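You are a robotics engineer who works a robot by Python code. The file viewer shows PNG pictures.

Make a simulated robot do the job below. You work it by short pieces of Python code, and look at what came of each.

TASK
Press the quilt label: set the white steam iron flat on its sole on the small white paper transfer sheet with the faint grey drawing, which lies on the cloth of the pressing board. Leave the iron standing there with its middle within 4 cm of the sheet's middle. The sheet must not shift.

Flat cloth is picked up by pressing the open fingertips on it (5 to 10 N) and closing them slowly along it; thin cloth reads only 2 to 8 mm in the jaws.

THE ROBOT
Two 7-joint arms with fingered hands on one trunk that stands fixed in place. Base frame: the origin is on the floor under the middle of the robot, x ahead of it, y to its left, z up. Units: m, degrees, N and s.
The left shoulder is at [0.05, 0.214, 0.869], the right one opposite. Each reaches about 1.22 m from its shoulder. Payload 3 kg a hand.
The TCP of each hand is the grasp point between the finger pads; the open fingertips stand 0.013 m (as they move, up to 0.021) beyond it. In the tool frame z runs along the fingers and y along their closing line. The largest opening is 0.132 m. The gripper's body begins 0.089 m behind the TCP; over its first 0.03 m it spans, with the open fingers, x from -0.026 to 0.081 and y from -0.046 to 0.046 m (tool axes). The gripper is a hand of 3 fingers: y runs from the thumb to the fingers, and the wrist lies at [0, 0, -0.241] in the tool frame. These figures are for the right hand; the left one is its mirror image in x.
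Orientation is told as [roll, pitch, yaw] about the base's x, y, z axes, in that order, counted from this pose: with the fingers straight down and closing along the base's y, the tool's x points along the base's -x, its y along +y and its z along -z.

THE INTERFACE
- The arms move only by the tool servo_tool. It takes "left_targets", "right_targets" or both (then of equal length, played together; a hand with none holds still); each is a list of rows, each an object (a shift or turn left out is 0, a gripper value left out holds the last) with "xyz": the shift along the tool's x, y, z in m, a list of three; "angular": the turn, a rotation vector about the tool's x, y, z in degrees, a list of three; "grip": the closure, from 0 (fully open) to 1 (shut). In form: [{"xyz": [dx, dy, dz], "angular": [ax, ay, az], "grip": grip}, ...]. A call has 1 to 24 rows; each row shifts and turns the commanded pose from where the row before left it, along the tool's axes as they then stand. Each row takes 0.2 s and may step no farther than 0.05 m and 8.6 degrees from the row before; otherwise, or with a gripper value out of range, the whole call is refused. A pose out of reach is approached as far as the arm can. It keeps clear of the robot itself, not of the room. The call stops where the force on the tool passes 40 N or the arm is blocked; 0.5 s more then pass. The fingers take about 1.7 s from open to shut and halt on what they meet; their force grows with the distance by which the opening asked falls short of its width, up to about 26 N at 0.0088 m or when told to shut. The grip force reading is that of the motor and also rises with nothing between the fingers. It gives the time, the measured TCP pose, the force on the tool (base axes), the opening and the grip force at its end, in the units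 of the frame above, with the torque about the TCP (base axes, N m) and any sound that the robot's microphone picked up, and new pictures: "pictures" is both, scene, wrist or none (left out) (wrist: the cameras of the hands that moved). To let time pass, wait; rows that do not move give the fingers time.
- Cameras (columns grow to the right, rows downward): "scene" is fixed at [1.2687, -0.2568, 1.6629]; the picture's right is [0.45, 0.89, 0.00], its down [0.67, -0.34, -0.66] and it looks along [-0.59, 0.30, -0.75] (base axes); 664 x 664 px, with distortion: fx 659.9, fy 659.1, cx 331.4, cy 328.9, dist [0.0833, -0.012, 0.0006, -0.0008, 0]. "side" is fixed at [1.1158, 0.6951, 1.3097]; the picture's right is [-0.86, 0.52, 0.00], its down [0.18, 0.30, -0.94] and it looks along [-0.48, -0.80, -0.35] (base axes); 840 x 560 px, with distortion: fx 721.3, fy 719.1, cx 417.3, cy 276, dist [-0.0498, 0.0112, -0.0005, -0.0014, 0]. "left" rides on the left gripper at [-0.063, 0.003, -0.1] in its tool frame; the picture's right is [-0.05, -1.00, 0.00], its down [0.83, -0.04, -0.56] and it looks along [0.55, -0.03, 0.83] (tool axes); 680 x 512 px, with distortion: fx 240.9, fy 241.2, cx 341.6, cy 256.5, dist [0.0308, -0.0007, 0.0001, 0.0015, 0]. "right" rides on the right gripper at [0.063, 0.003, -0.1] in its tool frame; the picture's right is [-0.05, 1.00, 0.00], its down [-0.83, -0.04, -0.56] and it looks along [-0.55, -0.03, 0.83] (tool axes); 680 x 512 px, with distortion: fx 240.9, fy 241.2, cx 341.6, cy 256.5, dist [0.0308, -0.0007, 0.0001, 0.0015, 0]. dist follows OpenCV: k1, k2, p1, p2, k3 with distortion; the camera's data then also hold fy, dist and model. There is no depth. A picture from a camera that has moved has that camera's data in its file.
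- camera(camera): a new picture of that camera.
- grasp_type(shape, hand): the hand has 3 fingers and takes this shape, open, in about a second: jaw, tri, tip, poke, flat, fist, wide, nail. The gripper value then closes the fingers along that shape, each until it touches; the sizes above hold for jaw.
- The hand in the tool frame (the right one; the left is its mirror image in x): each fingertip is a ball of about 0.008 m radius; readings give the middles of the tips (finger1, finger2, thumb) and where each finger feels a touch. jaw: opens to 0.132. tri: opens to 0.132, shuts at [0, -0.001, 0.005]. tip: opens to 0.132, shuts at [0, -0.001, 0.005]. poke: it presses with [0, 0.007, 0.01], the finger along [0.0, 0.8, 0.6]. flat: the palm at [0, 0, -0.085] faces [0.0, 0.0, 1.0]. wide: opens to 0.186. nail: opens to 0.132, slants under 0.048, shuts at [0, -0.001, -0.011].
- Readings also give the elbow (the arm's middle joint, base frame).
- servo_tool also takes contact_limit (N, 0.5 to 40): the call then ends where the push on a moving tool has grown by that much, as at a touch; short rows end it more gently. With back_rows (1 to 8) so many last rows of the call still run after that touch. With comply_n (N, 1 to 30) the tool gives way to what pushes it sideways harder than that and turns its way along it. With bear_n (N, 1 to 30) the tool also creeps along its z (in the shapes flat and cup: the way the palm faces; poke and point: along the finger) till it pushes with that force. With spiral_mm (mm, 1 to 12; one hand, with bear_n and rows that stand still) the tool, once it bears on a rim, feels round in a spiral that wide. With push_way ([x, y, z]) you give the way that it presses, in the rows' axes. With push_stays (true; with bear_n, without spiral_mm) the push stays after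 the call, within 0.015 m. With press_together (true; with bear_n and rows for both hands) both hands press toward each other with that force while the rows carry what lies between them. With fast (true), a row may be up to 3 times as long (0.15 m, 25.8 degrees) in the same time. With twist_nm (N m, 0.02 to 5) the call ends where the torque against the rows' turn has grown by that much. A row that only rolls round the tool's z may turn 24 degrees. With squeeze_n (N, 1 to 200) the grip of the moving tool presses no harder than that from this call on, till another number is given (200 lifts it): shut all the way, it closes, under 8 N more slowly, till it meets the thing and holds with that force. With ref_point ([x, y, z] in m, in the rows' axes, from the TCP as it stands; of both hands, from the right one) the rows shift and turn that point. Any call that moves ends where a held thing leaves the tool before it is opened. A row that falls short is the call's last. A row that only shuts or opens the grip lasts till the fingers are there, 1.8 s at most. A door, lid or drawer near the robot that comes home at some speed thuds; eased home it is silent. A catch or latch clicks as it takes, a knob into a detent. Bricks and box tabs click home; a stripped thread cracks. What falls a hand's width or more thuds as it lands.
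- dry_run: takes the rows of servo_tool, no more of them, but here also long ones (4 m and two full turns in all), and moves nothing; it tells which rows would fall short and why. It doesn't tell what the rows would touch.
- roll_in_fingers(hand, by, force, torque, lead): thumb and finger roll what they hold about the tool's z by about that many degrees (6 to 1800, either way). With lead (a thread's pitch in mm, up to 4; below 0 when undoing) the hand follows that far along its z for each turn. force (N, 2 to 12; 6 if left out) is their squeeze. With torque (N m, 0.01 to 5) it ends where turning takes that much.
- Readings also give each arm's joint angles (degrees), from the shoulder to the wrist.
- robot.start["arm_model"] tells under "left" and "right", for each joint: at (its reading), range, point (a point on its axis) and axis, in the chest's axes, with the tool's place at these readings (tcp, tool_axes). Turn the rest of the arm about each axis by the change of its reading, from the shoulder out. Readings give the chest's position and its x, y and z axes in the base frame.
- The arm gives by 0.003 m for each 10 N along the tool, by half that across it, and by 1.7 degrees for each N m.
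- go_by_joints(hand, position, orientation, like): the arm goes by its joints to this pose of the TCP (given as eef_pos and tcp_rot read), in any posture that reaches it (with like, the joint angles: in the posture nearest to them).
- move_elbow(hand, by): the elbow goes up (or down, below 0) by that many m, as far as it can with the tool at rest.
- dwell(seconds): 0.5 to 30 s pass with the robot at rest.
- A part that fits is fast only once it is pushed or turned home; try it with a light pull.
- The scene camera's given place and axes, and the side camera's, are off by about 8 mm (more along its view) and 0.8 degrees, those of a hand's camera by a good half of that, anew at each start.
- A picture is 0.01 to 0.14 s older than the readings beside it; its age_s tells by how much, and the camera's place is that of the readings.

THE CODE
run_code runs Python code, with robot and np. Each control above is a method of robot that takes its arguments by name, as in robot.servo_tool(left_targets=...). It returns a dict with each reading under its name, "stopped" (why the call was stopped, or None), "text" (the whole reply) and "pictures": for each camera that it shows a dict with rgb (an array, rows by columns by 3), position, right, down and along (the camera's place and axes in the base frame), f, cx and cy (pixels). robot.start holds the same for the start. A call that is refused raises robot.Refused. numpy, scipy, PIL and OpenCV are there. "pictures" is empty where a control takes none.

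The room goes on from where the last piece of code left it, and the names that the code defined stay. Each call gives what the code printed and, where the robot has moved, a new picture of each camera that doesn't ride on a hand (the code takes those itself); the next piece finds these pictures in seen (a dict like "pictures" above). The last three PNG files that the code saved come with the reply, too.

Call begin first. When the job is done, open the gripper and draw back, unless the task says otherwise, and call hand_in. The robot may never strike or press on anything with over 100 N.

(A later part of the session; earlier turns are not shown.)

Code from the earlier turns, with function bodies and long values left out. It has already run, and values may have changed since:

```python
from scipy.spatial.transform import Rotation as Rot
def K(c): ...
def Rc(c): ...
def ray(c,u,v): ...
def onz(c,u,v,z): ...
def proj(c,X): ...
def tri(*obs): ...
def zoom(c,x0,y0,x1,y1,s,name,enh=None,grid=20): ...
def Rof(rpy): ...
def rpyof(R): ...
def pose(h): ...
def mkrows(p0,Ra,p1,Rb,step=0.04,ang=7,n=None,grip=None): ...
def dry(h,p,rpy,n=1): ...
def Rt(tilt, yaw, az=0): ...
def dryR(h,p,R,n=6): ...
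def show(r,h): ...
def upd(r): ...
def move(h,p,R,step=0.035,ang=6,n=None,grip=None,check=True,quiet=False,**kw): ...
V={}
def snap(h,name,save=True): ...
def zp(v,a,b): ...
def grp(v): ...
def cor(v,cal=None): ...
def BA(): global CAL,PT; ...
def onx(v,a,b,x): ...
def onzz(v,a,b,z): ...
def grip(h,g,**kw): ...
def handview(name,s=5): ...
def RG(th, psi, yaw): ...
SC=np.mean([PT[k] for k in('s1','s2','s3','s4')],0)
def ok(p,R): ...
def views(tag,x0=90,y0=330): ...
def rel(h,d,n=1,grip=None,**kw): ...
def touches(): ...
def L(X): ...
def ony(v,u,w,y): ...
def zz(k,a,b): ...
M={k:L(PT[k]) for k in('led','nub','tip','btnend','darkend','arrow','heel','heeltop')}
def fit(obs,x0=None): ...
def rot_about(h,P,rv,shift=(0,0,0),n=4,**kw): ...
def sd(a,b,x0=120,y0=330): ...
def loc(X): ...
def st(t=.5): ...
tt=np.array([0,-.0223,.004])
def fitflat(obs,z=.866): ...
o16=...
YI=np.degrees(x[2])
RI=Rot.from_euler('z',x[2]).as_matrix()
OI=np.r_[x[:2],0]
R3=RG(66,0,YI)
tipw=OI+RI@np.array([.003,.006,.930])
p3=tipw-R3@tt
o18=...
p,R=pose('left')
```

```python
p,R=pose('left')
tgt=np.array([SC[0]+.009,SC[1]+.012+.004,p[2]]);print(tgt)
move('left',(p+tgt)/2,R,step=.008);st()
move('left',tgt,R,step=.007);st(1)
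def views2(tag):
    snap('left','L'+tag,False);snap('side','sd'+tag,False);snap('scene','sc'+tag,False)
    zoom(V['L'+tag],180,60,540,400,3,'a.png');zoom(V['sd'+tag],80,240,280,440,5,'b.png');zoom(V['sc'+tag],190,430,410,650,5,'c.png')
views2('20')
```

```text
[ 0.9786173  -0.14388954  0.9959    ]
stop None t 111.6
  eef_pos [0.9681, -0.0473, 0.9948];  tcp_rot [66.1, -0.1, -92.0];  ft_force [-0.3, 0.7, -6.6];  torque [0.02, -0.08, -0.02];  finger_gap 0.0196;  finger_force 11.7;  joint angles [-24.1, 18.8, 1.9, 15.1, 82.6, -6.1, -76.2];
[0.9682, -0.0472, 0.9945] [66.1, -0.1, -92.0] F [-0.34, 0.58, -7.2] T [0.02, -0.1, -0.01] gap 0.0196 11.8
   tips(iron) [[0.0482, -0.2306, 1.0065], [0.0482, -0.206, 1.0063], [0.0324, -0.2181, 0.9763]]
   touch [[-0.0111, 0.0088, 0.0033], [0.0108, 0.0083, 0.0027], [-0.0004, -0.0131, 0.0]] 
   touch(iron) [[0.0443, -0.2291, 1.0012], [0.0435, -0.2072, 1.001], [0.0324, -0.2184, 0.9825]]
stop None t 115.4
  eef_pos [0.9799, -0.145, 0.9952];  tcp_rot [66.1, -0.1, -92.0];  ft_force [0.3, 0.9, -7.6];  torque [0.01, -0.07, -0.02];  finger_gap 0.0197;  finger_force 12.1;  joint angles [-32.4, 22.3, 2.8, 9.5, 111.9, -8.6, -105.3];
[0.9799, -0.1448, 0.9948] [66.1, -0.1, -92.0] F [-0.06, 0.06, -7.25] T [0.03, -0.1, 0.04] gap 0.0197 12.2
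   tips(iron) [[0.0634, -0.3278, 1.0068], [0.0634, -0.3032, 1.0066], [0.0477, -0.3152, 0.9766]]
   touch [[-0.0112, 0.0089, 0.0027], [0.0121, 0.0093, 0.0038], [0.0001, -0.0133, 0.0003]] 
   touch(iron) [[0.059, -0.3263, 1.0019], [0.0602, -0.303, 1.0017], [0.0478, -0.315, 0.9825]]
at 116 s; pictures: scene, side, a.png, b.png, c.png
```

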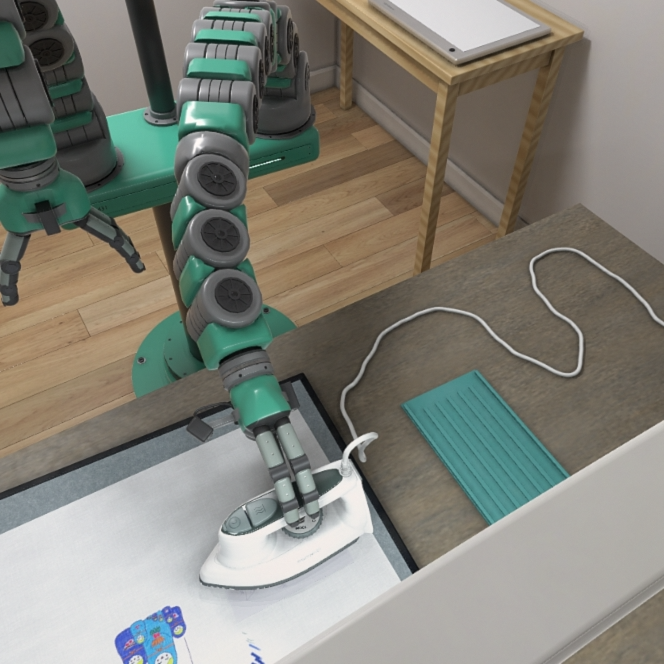

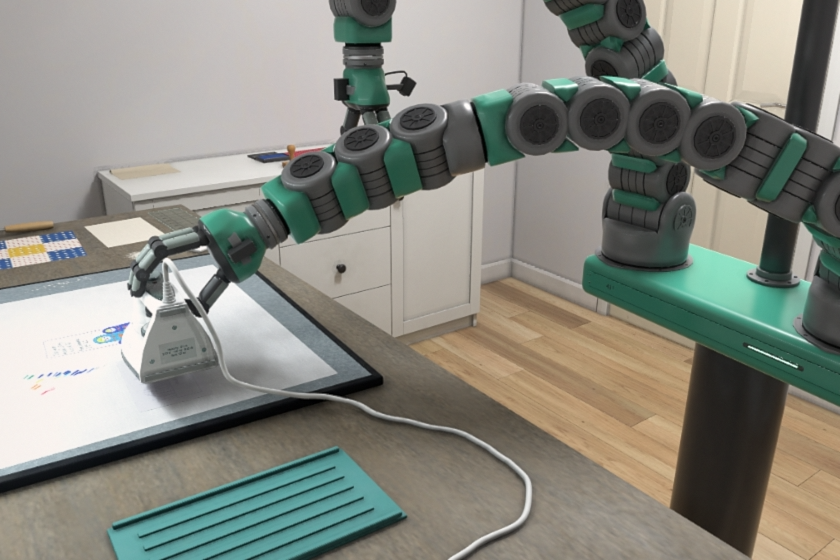

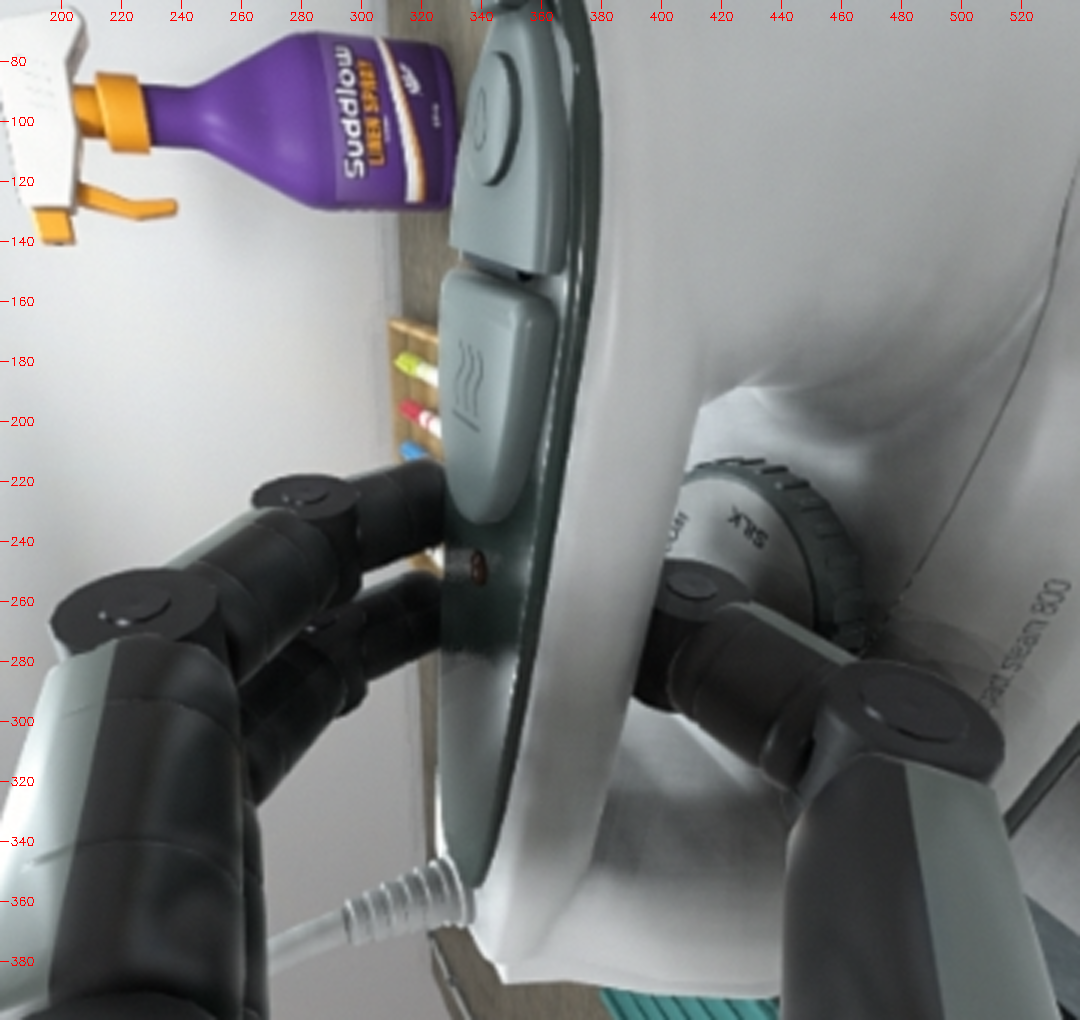

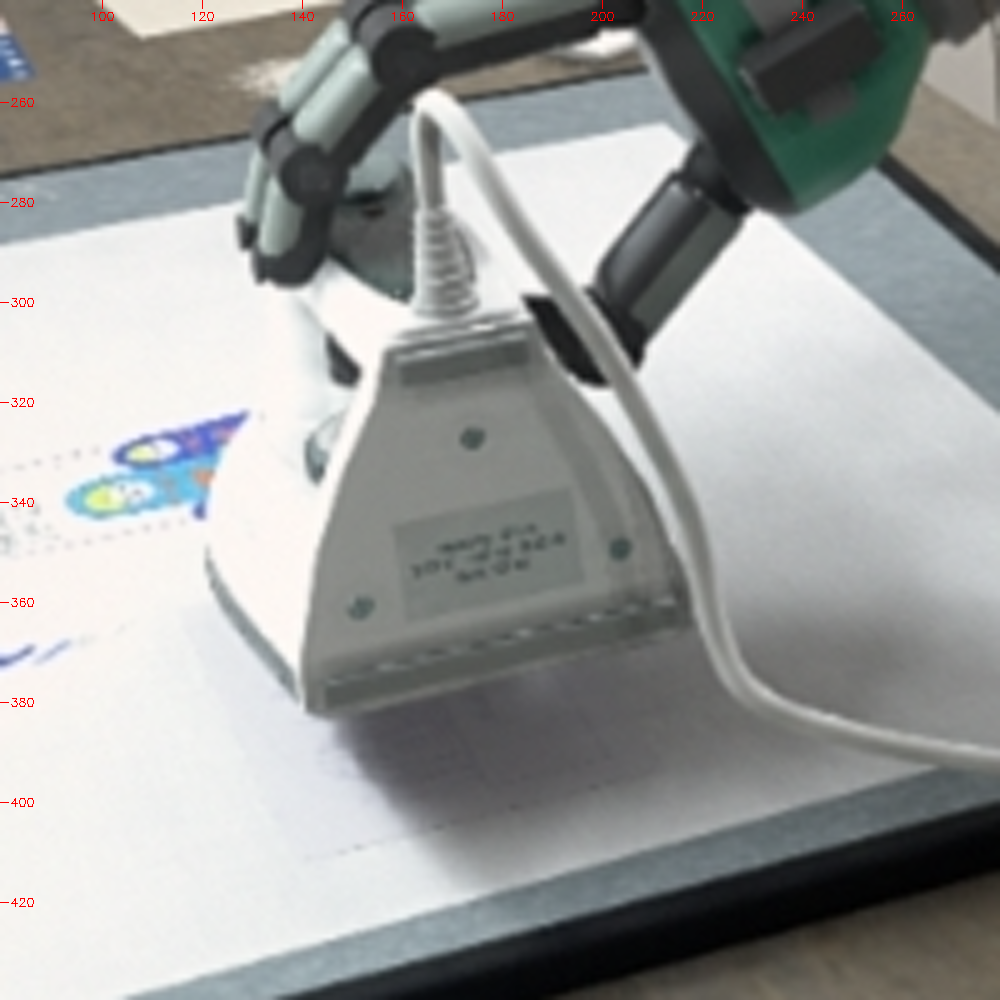

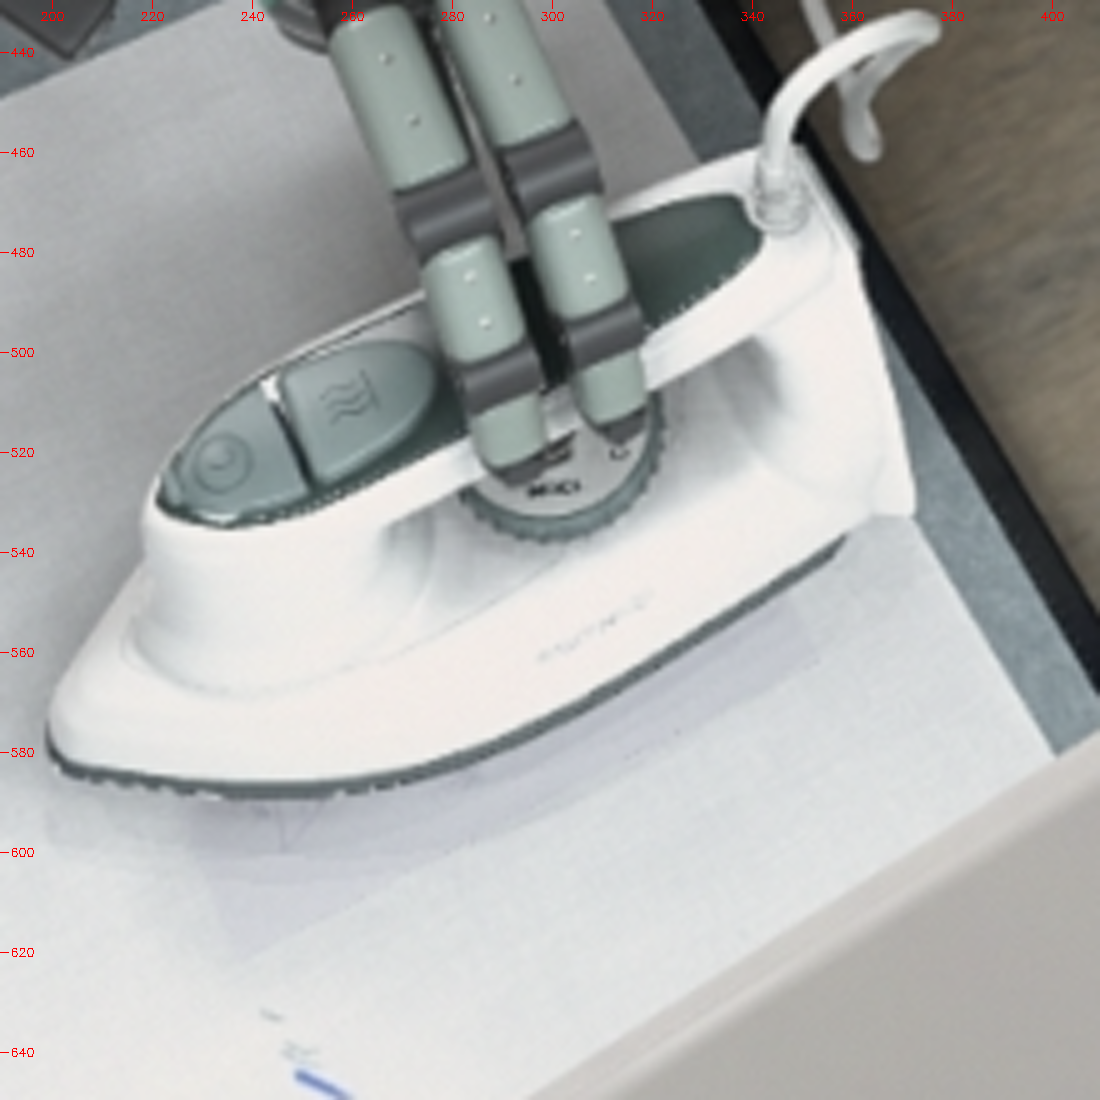

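```python
def s2(a,b): return (80+a/5-.5,240+b/5-.5)
def c2(a,b): return (190+a/5-.5,430+b/5-.5)
M['heelF']=M['heel']*[-1,1,1]
o20=[('sd20','scT',s2(472,438)),('sd20','scR',s2(620,548)),('sd20','scL',s2(361,608)),('sd20','led',s2(374,212)),('sc20','tip',c2(48,752)),('sc20','darkend',c2(760,228)),('sc20','heelF',c2(915,514))]
x20=fit(o20);x20=fit(o20[:6])
fit([('sd18','scT',sd(804,686)),('sd18','scR',sd(943,777)),('sd18','scL',sd(680,878)),('sc18','tip',zz('sc',28,675)),('sc18','darkend',zz('sc',665,252)),('sc18','heelF',zz('sc',740,514))])
fit(o16[:5]+[('sc16','heelF',zz('sc',724,554))])
R20=Rot.from_euler('xyz',x20[3:]).as_matrix()
print('middle',x20[:3]+R20@[0,-.012,0],'sheet',SC)
```

```text
origin [ 0.9671 -0.1434  0.9102] pitch(x),roll(y),yaw [ 2.8  0.3 -1.1] res [1.3 1.1 1.3 1.1 1.9 0.4 3.8]
origin [ 0.9678 -0.1448  0.91  ] pitch(x),roll(y),yaw [ 2.3 -0.4 -1.6] res [0.6 0.6 0.5 1.1 0.5 1.1]
origin [0.9359 0.1783 0.8791] pitch(x),roll(y),yaw [ 2.7  1.8 -1.9] res [0.8 1.  0.4 0.7 0.8 2.2]
origin [0.9382 0.175  0.8676] pitch(x),roll(y),yaw [ 0.5  0.8 -2.5] res [0.4 0.8 0.5 0.9 0.9 2.1]
middle [ 0.9674717  -0.15679369  0.90949554] sheet [ 0.9696173  -0.15988954  0.87185617]
at 116 s; pictures: none, as the robot has not moved
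```

```python
rot_about('left',x20[:3]+R20@[0,-.012,0],np.array([-2.1,0,0]),shift=[.002,-.003,-.008],n=5);st()
p,R=pose('left');move('left',[p[0],p[1],.966],R,step=.004,contact_limit=3);st(1)
views2('21')
```

```text
[0.9794, -0.1432, 0.9894] [66.1, -2.1, -92.2] F [-0.04, 0.37, -7.15] T [0.02, -0.08, -0.03] gap 0.0193 11.0
   tips(iron) [[0.0628, -0.3258, 1.0018], [0.0629, -0.3012, 1.0008], [0.0471, -0.3143, 0.9712]]
   touch [[-0.0111, 0.0091, 0.0024], [0.0117, 0.0091, 0.0025], [0.0003, -0.0116, -0.0005]] 
   touch(iron) [[0.0582, -0.3243, 0.9971], [0.0584, -0.3016, 0.9963], [0.0472, -0.3136, 0.979]]
stop None t 120.1
  eef_pos [0.98, -0.1446, 0.9639];  tcp_rot [66.0, -2.0, -92.2];  ft_force [0.2, 0.1, -7.4];  torque [0.01, -0.12, -0.02];  finger_gap 0.0198;  finger_force 10.7;  joint angles [-33.2, 22.8, 3.7, 10.1, 104.0, -7.7, -95.8];
[0.9799, -0.1446, 0.9641] [66.0, -2.0, -92.2] F [-0.1, 0.06, -6.55] T [0.04, -0.08, -0.03] gap 0.0192 8.7
   tips(iron) [[0.0634, -0.3272, 0.9765], [0.0635, -0.3026, 0.9755], [0.0477, -0.3156, 0.9459]]
   touch [[-0.0108, 0.0093, 0.0035], [0.0127, 0.0089, 0.0038], [-0.0016, -0.013, 0.0001]] 
   touch(iron) [[0.0599, -0.3254, 0.9715], [0.0601, -0.302, 0.9702], [0.0477, -0.3169, 0.9522]]
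at 121 s; pictures: scene, side, a.png, b.png, c.png
```

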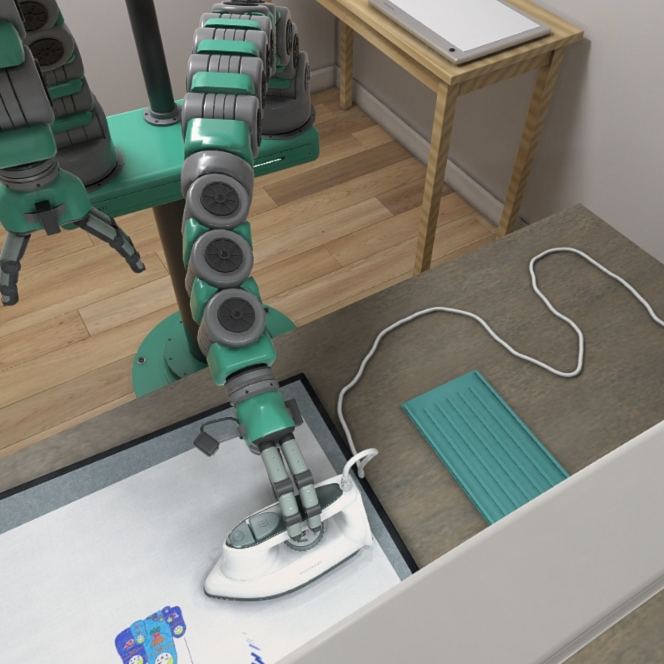

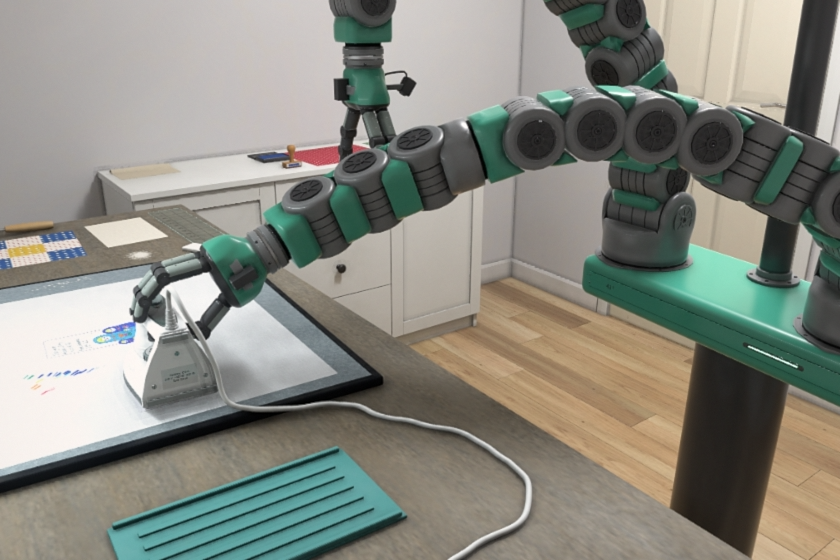

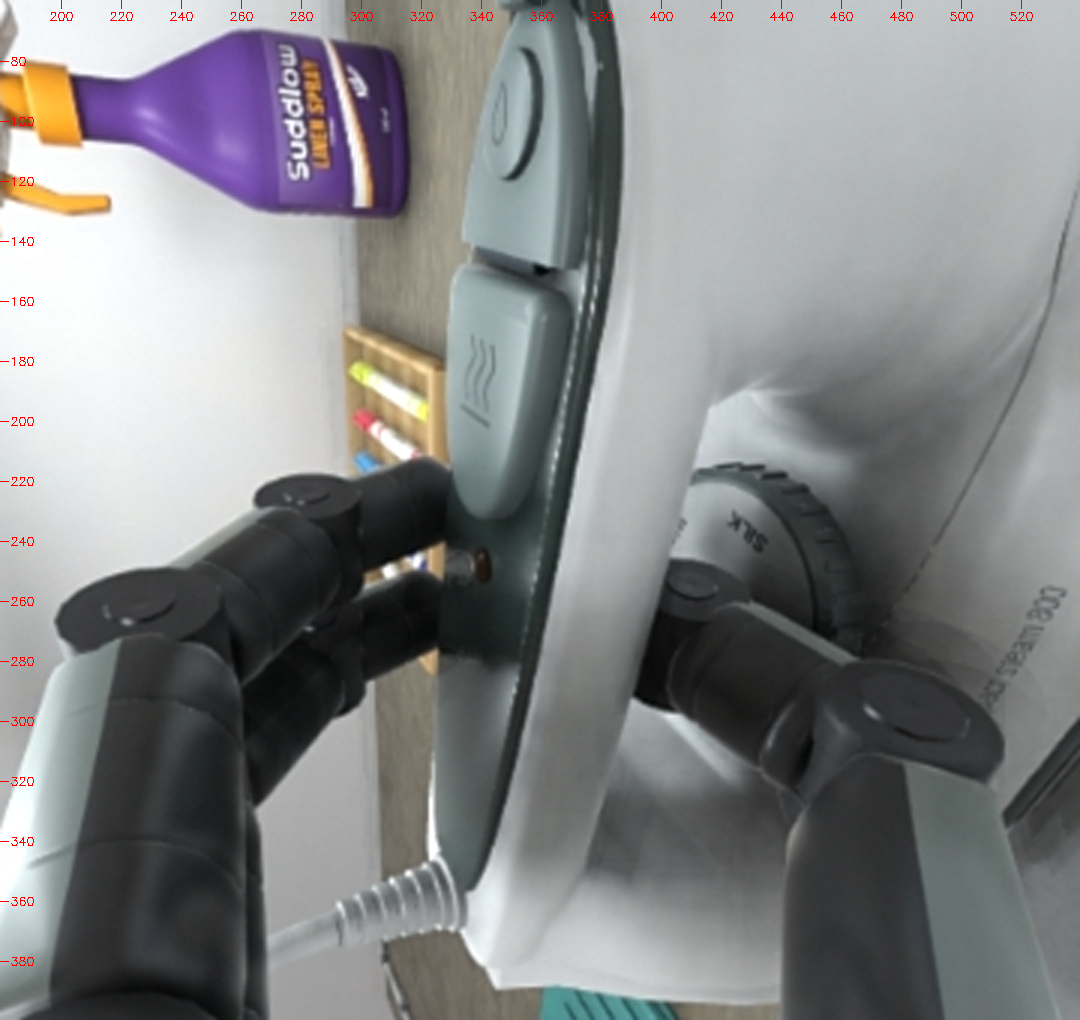

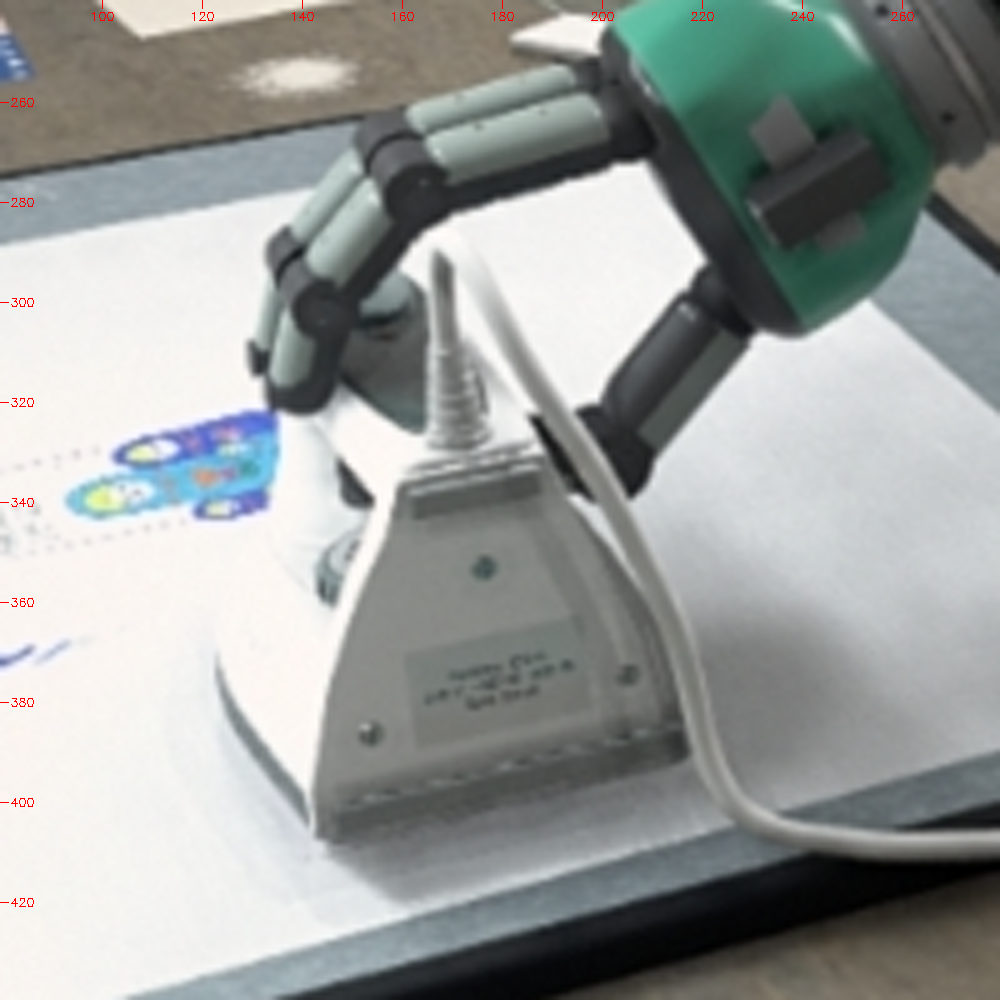

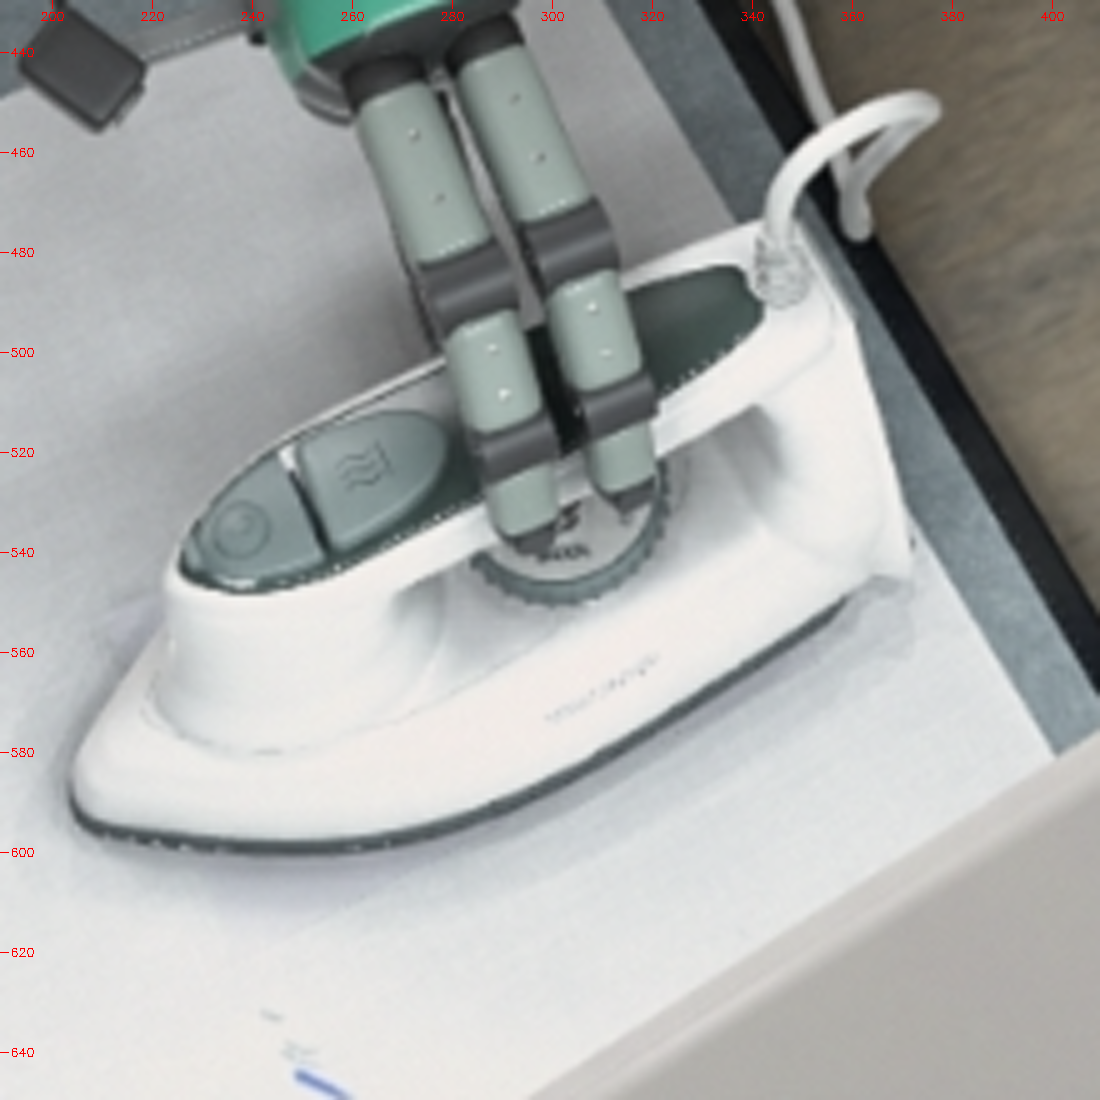

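```python
o21=[('sd21','scT',s2(484,567)),('sd21','scR',s2(628,674)),('sd21','scL',s2(370,733)),('sd21','led',s2(384,334)),('sc21','tip',c2(70,805)),('sc21','darkend',c2(765,300))]
x21=fit(o21)
R21=Rot.from_euler('xyz',x21[3:]).as_matrix()
print('middle',x21[:3]+R21@[0,-.012,0],'sheet',SC,[(x21[:3]+R21@np.array(q)).round(4) for q in ([.043,.06,0],[-.043,.06,0],[0,-.11,0])])
```

```text
origin [ 0.9695 -0.1444  0.8792] pitch(x),roll(y),yaw [ 1.9 -0.7 -1.8] res [0.3 0.4 0.4 1.2 0.6 0.9]
middle [ 0.9691677  -0.1564367   0.87876016] sheet [ 0.9696173  -0.15988954  0.87185617] [array([ 1.0143, -0.0858,  0.8817]), array([ 0.9284, -0.0832,  0.8807]), array([ 0.9662, -0.2543,  0.8754])]
at 121 s; pictures: none, as the robot has not moved
```

```python
rot_about('left',x21[:3]+R21@[0,-.012,0],np.array([-1.7,0,0]),shift=[0,-.001,0],n=3)
r=rel('left',[0,0,-.0132],22,contact_limit=5.5);show(r,'left')
st(1)
views2('22')
```

```text
stopped in row 20 (left hand): the force on the tool changed by as much as was asked; the commanded pose now lies on the row's line, as far along as the tool got
stop stopped in row 20 (left hand): the force on the tool changed by as much as was asked; the commanded pose now lies on the row's line, as far along as the tool got t 126.7
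  eef_pos [0.9804, -0.1439, 0.9566];  tcp_rot [66.0, -3.7, -92.2];  ft_force [0.8, -0.8, -2.9];  torque [0.0, -0.01, -0.01];  finger_gap 0.0173;  finger_force 7.3;  joint angles [-33.7, 22.8, 4.4, 10.4, 100.7, -7.2, -91.4];
[0.9805, -0.1438, 0.9566] [65.9, -3.6, -92.2] F [1.1, -0.56, -2.6] T [0.04, -0.04, -0.03] gap 0.0181 5.6
   tips(iron) [[0.0645, -0.3256, 0.9704], [0.0652, -0.3018, 0.9679], [0.0484, -0.3155, 0.9404]]
   touch [[-0.0104, 0.0086, 0.0024], [0.0115, 0.0101, 0.0024], [0.0005, -0.0106, -0.0007]] 
   touch(iron) [[0.0592, -0.324, 0.9641], [0.0598, -0.3021, 0.9641], [0.0485, -0.3141, 0.9472]]
at 128 s; pictures: scene, side, a.png, b.png, c.png
```

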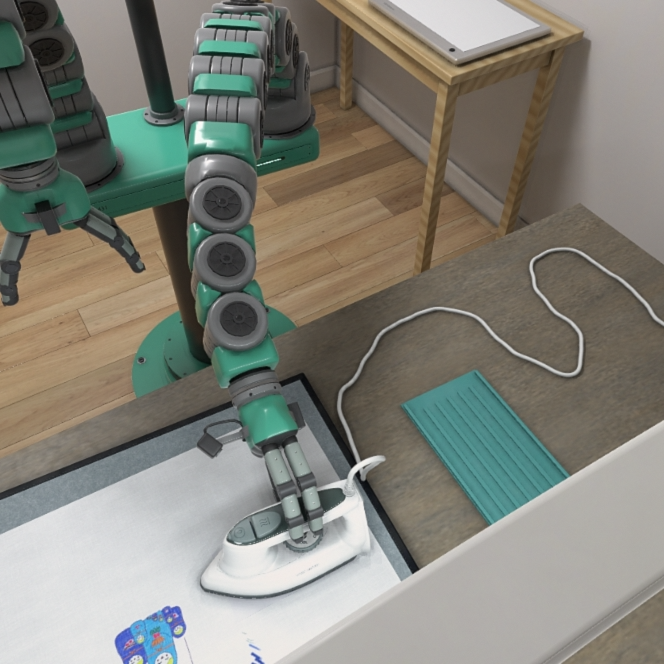

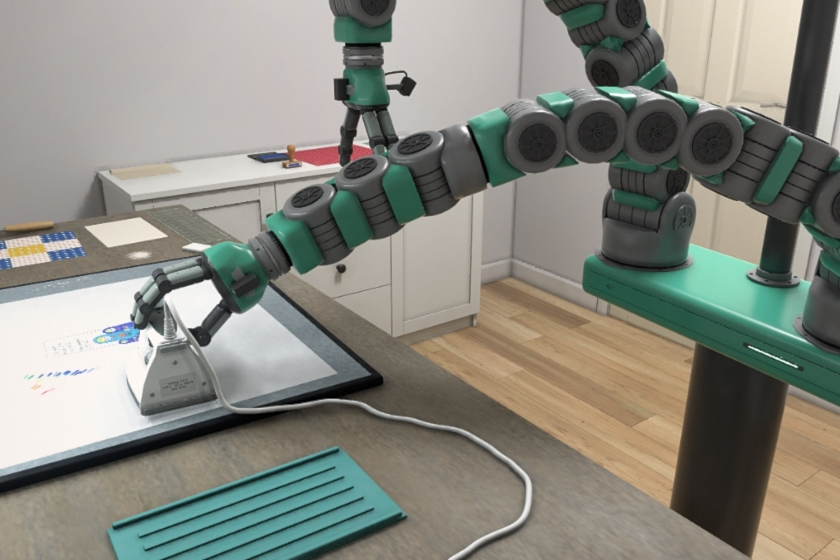

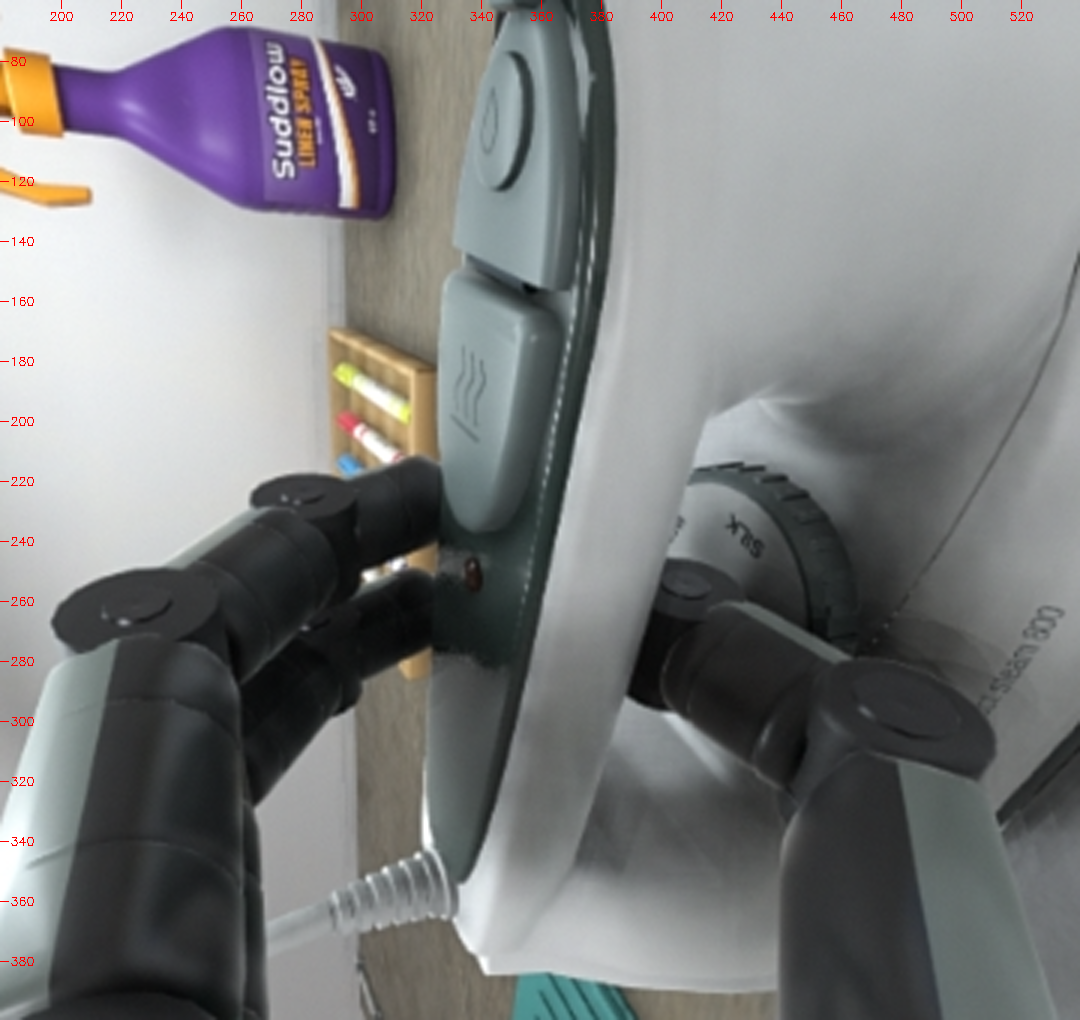

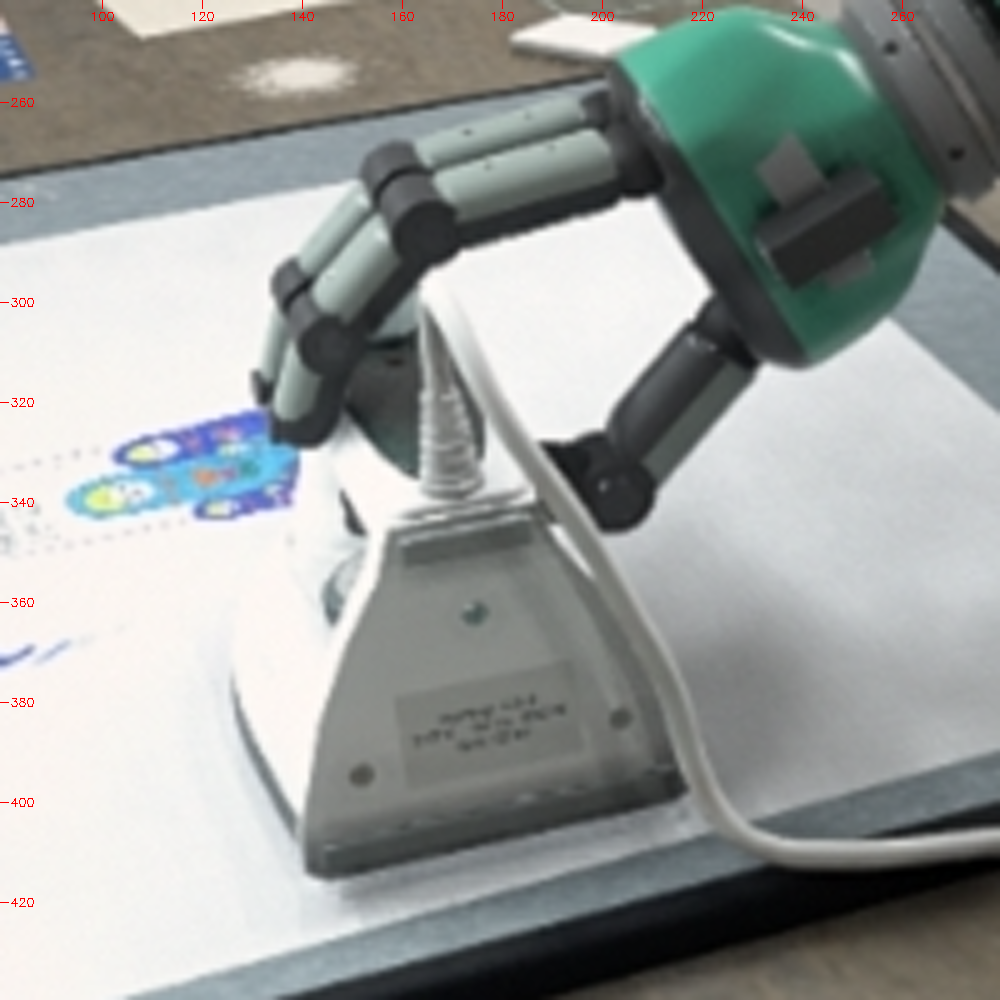

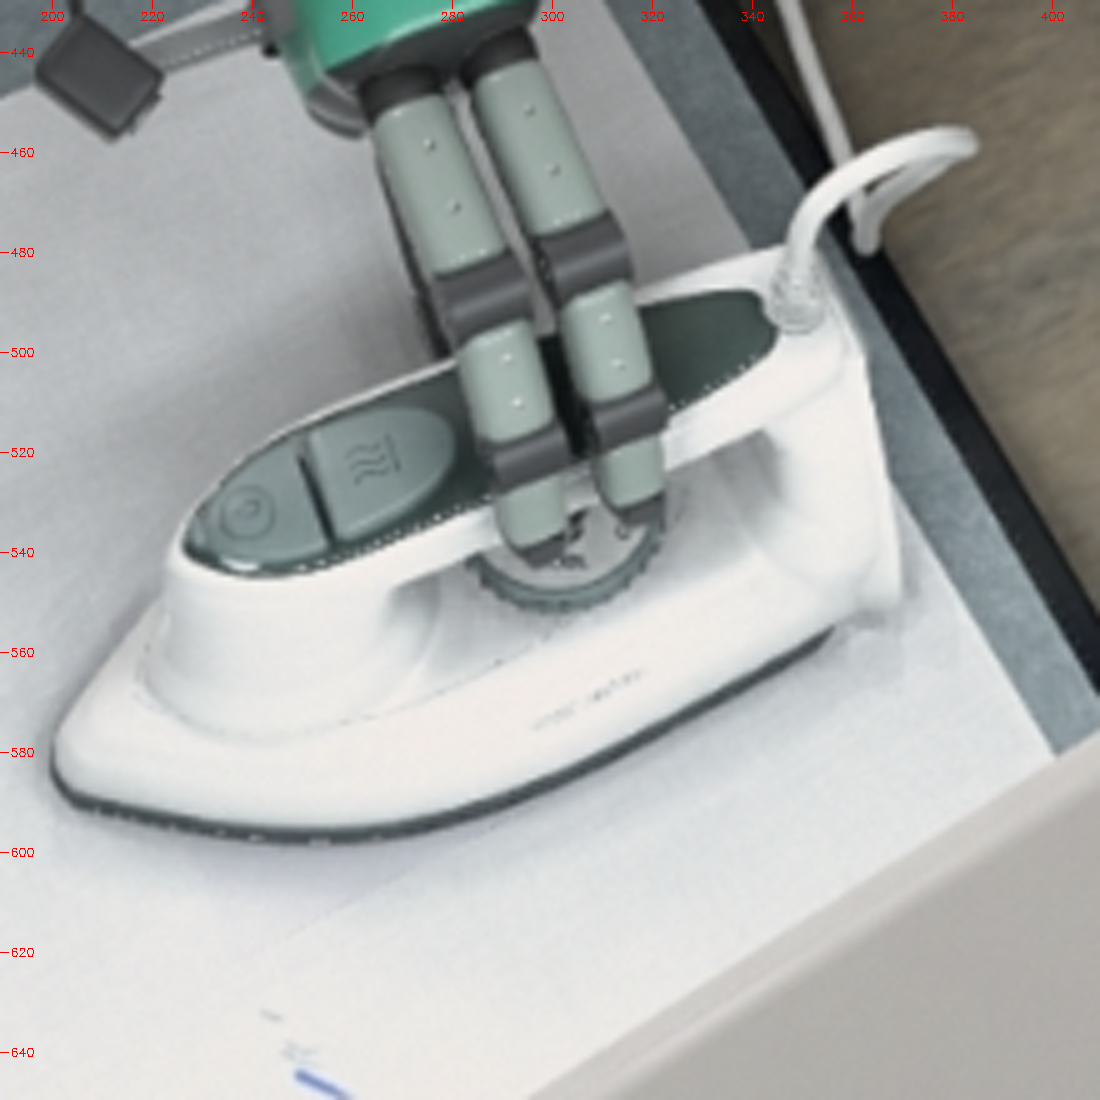

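```python
o22=[('sd22','scT',s2(473,613)),('sd22','scR',s2(620,718)),('sd22','scL',s2(361,775)),('sd22','led',s2(393,357)),('sc22','tip',c2(52,775)),('sc22','darkend',c2(777,328))]
x22=fit(o22)
rows=[{'grip':g} for g in (.87,.86,.85,.84,.83,.82)]
r=robot.servo_tool(left_targets=rows);upd(r);print(r['stopped'])
YI=np.degrees(x22[5]);RI=Rot.from_euler('z',x22[5]).as_matrix();OI=np.r_[x22[:2],0]
st(1)
views2('23')
```

```text
origin [ 0.9674 -0.1467  0.8729] pitch(x),roll(y),yaw [-0.9  0.  -5.1] res [0.4 0.1 0.5 0.5 0.3 0.8]
None
[0.9797, -0.1445, 0.9557] [65.8, -3.7, -92.3] F [0.3, 0.15, -0.07] T [-0.01, 0.0, -0.01] gap 0.0222 0.0
   tips(iron) [[0.0263, -0.0072, 0.9717], [0.0255, 0.0176, 0.9707], [0.0079, 0.0017, 0.9341]]
at 130 s; pictures: scene, side, a.png, b.png, c.png
```

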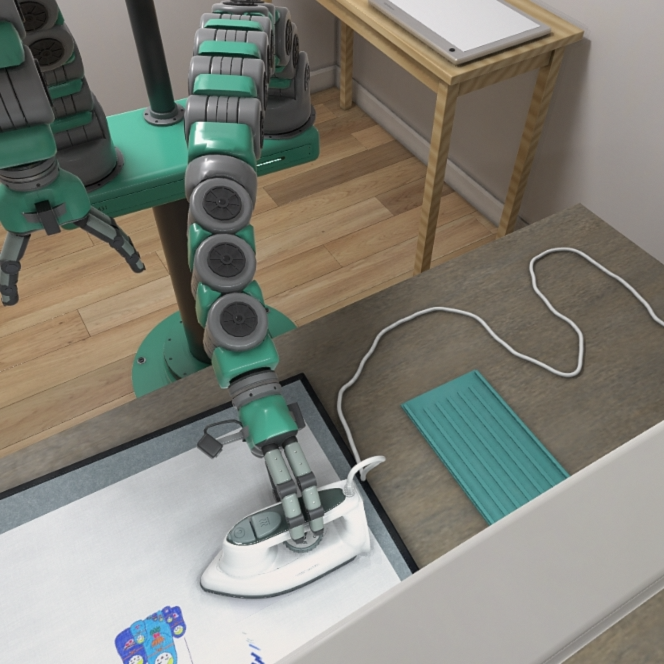

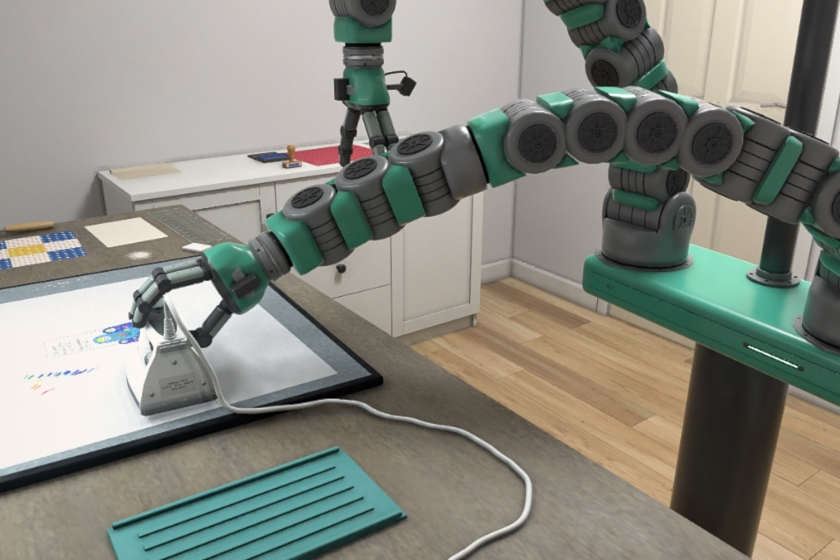

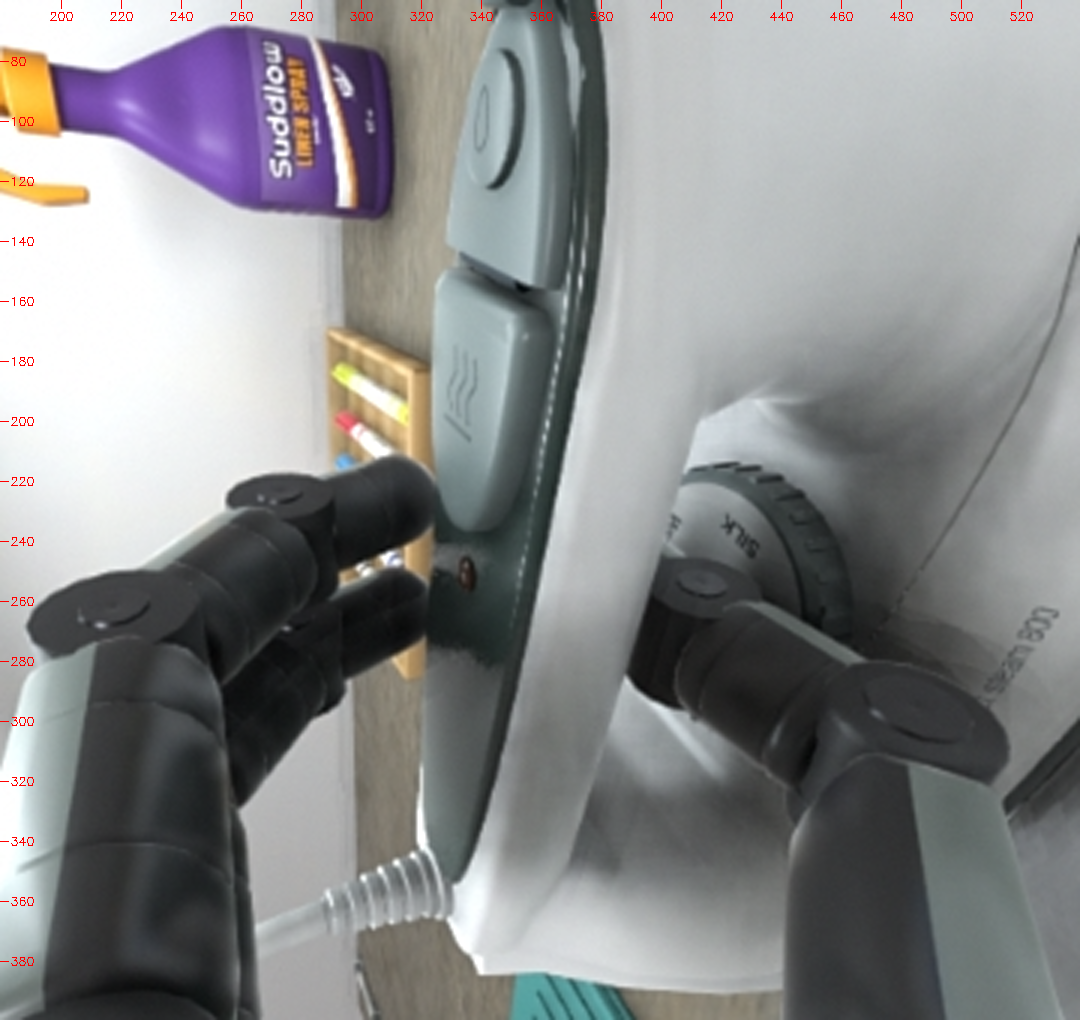

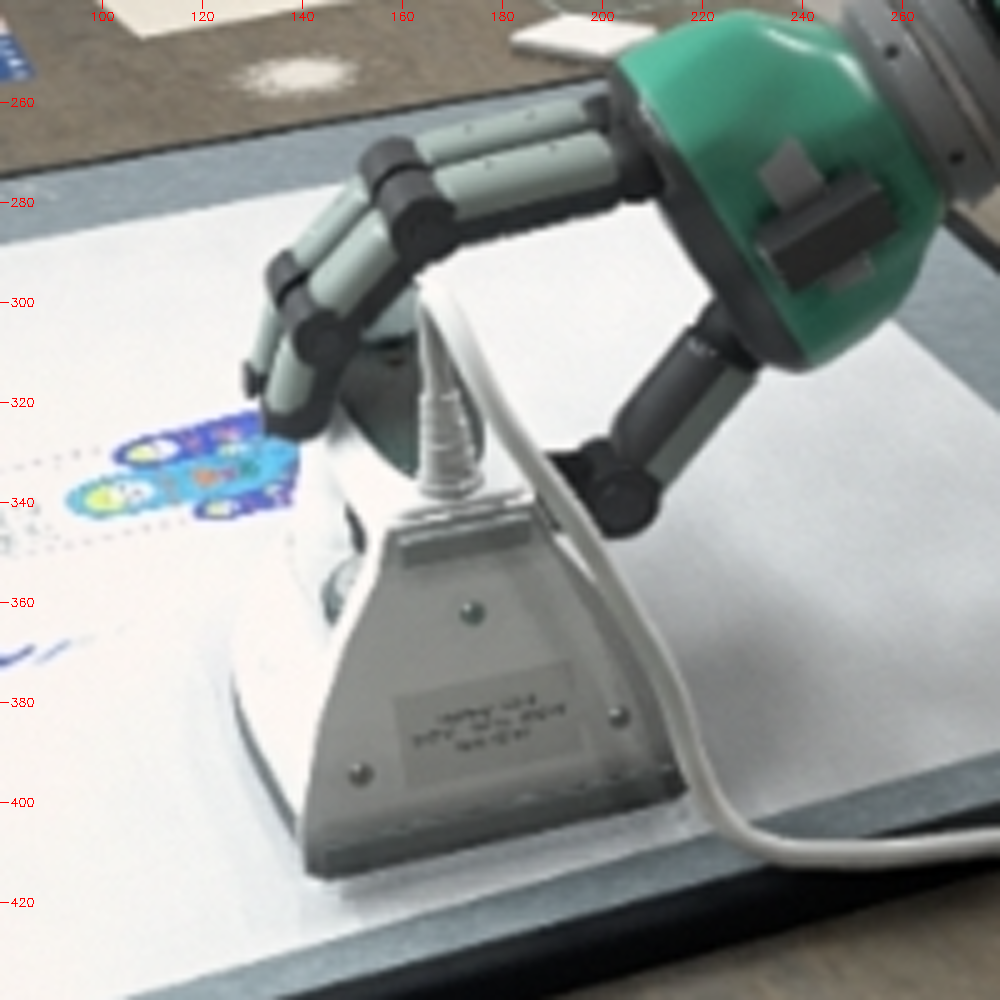

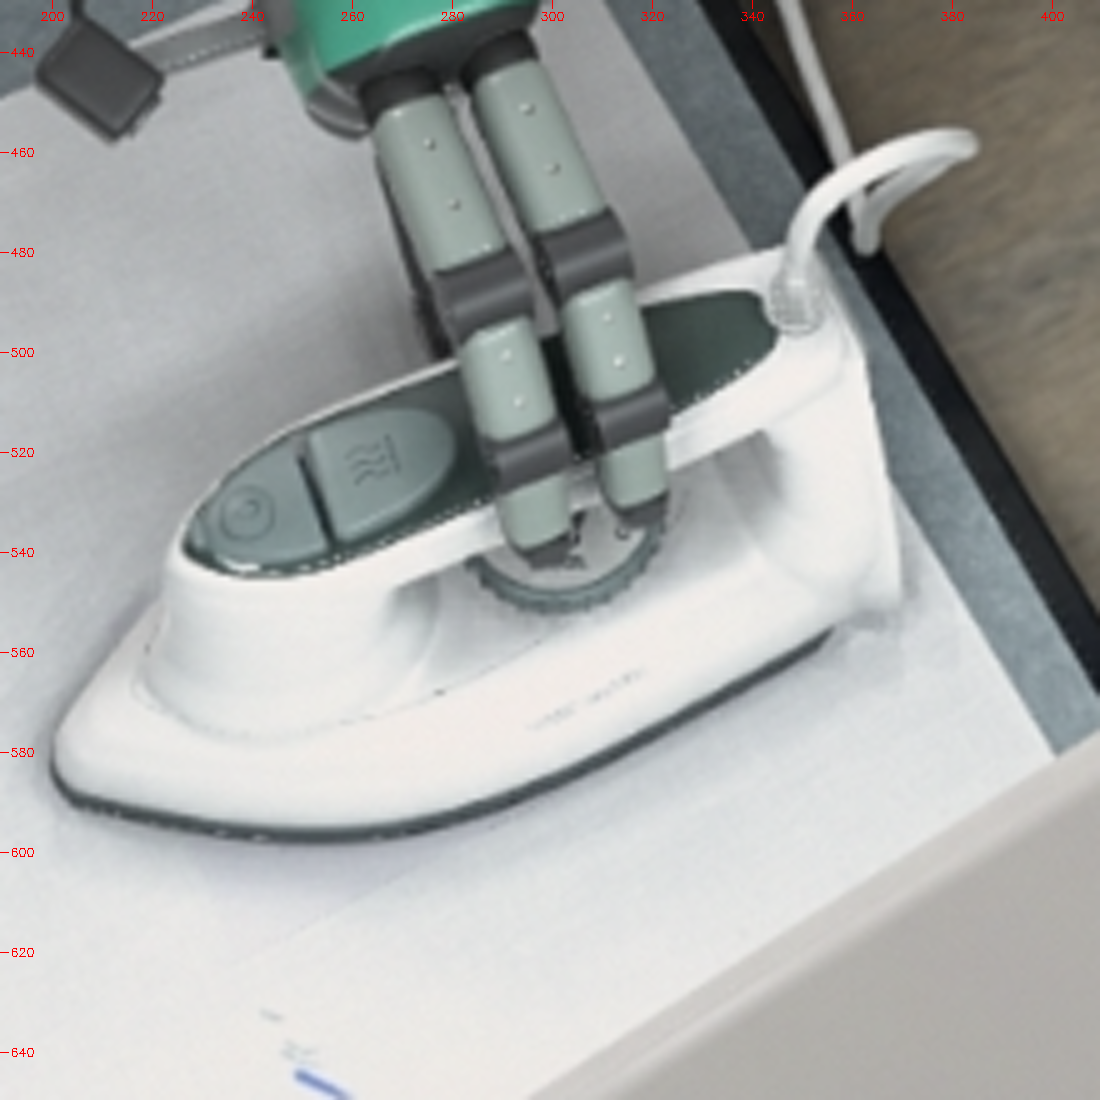

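```python
p,R=pose('left')
gs=np.linspace(.82,.695,9)[1:]
rows=[{'xyz':[0,.0082/8,0],'grip':float(g)} for g in gs]
r=robot.servo_tool(left_targets=rows,contact_limit=2.5);upd(r);print(r['stopped'])
st(.5)
views2('24')
```

```text
None
[0.9834, -0.1432, 0.9632] [65.8, -3.7, -92.3] F [-0.41, 0.46, 0.54] T [-0.06, -0.01, -0.02] gap 0.0395 0.0
   tips(iron) [[0.0324, -0.0042, 0.9868], [0.0301, 0.0194, 0.9852], [0.0067, 0.0031, 0.9357]]
at 133 s; pictures: scene, side, a.png, b.png, c.png
```

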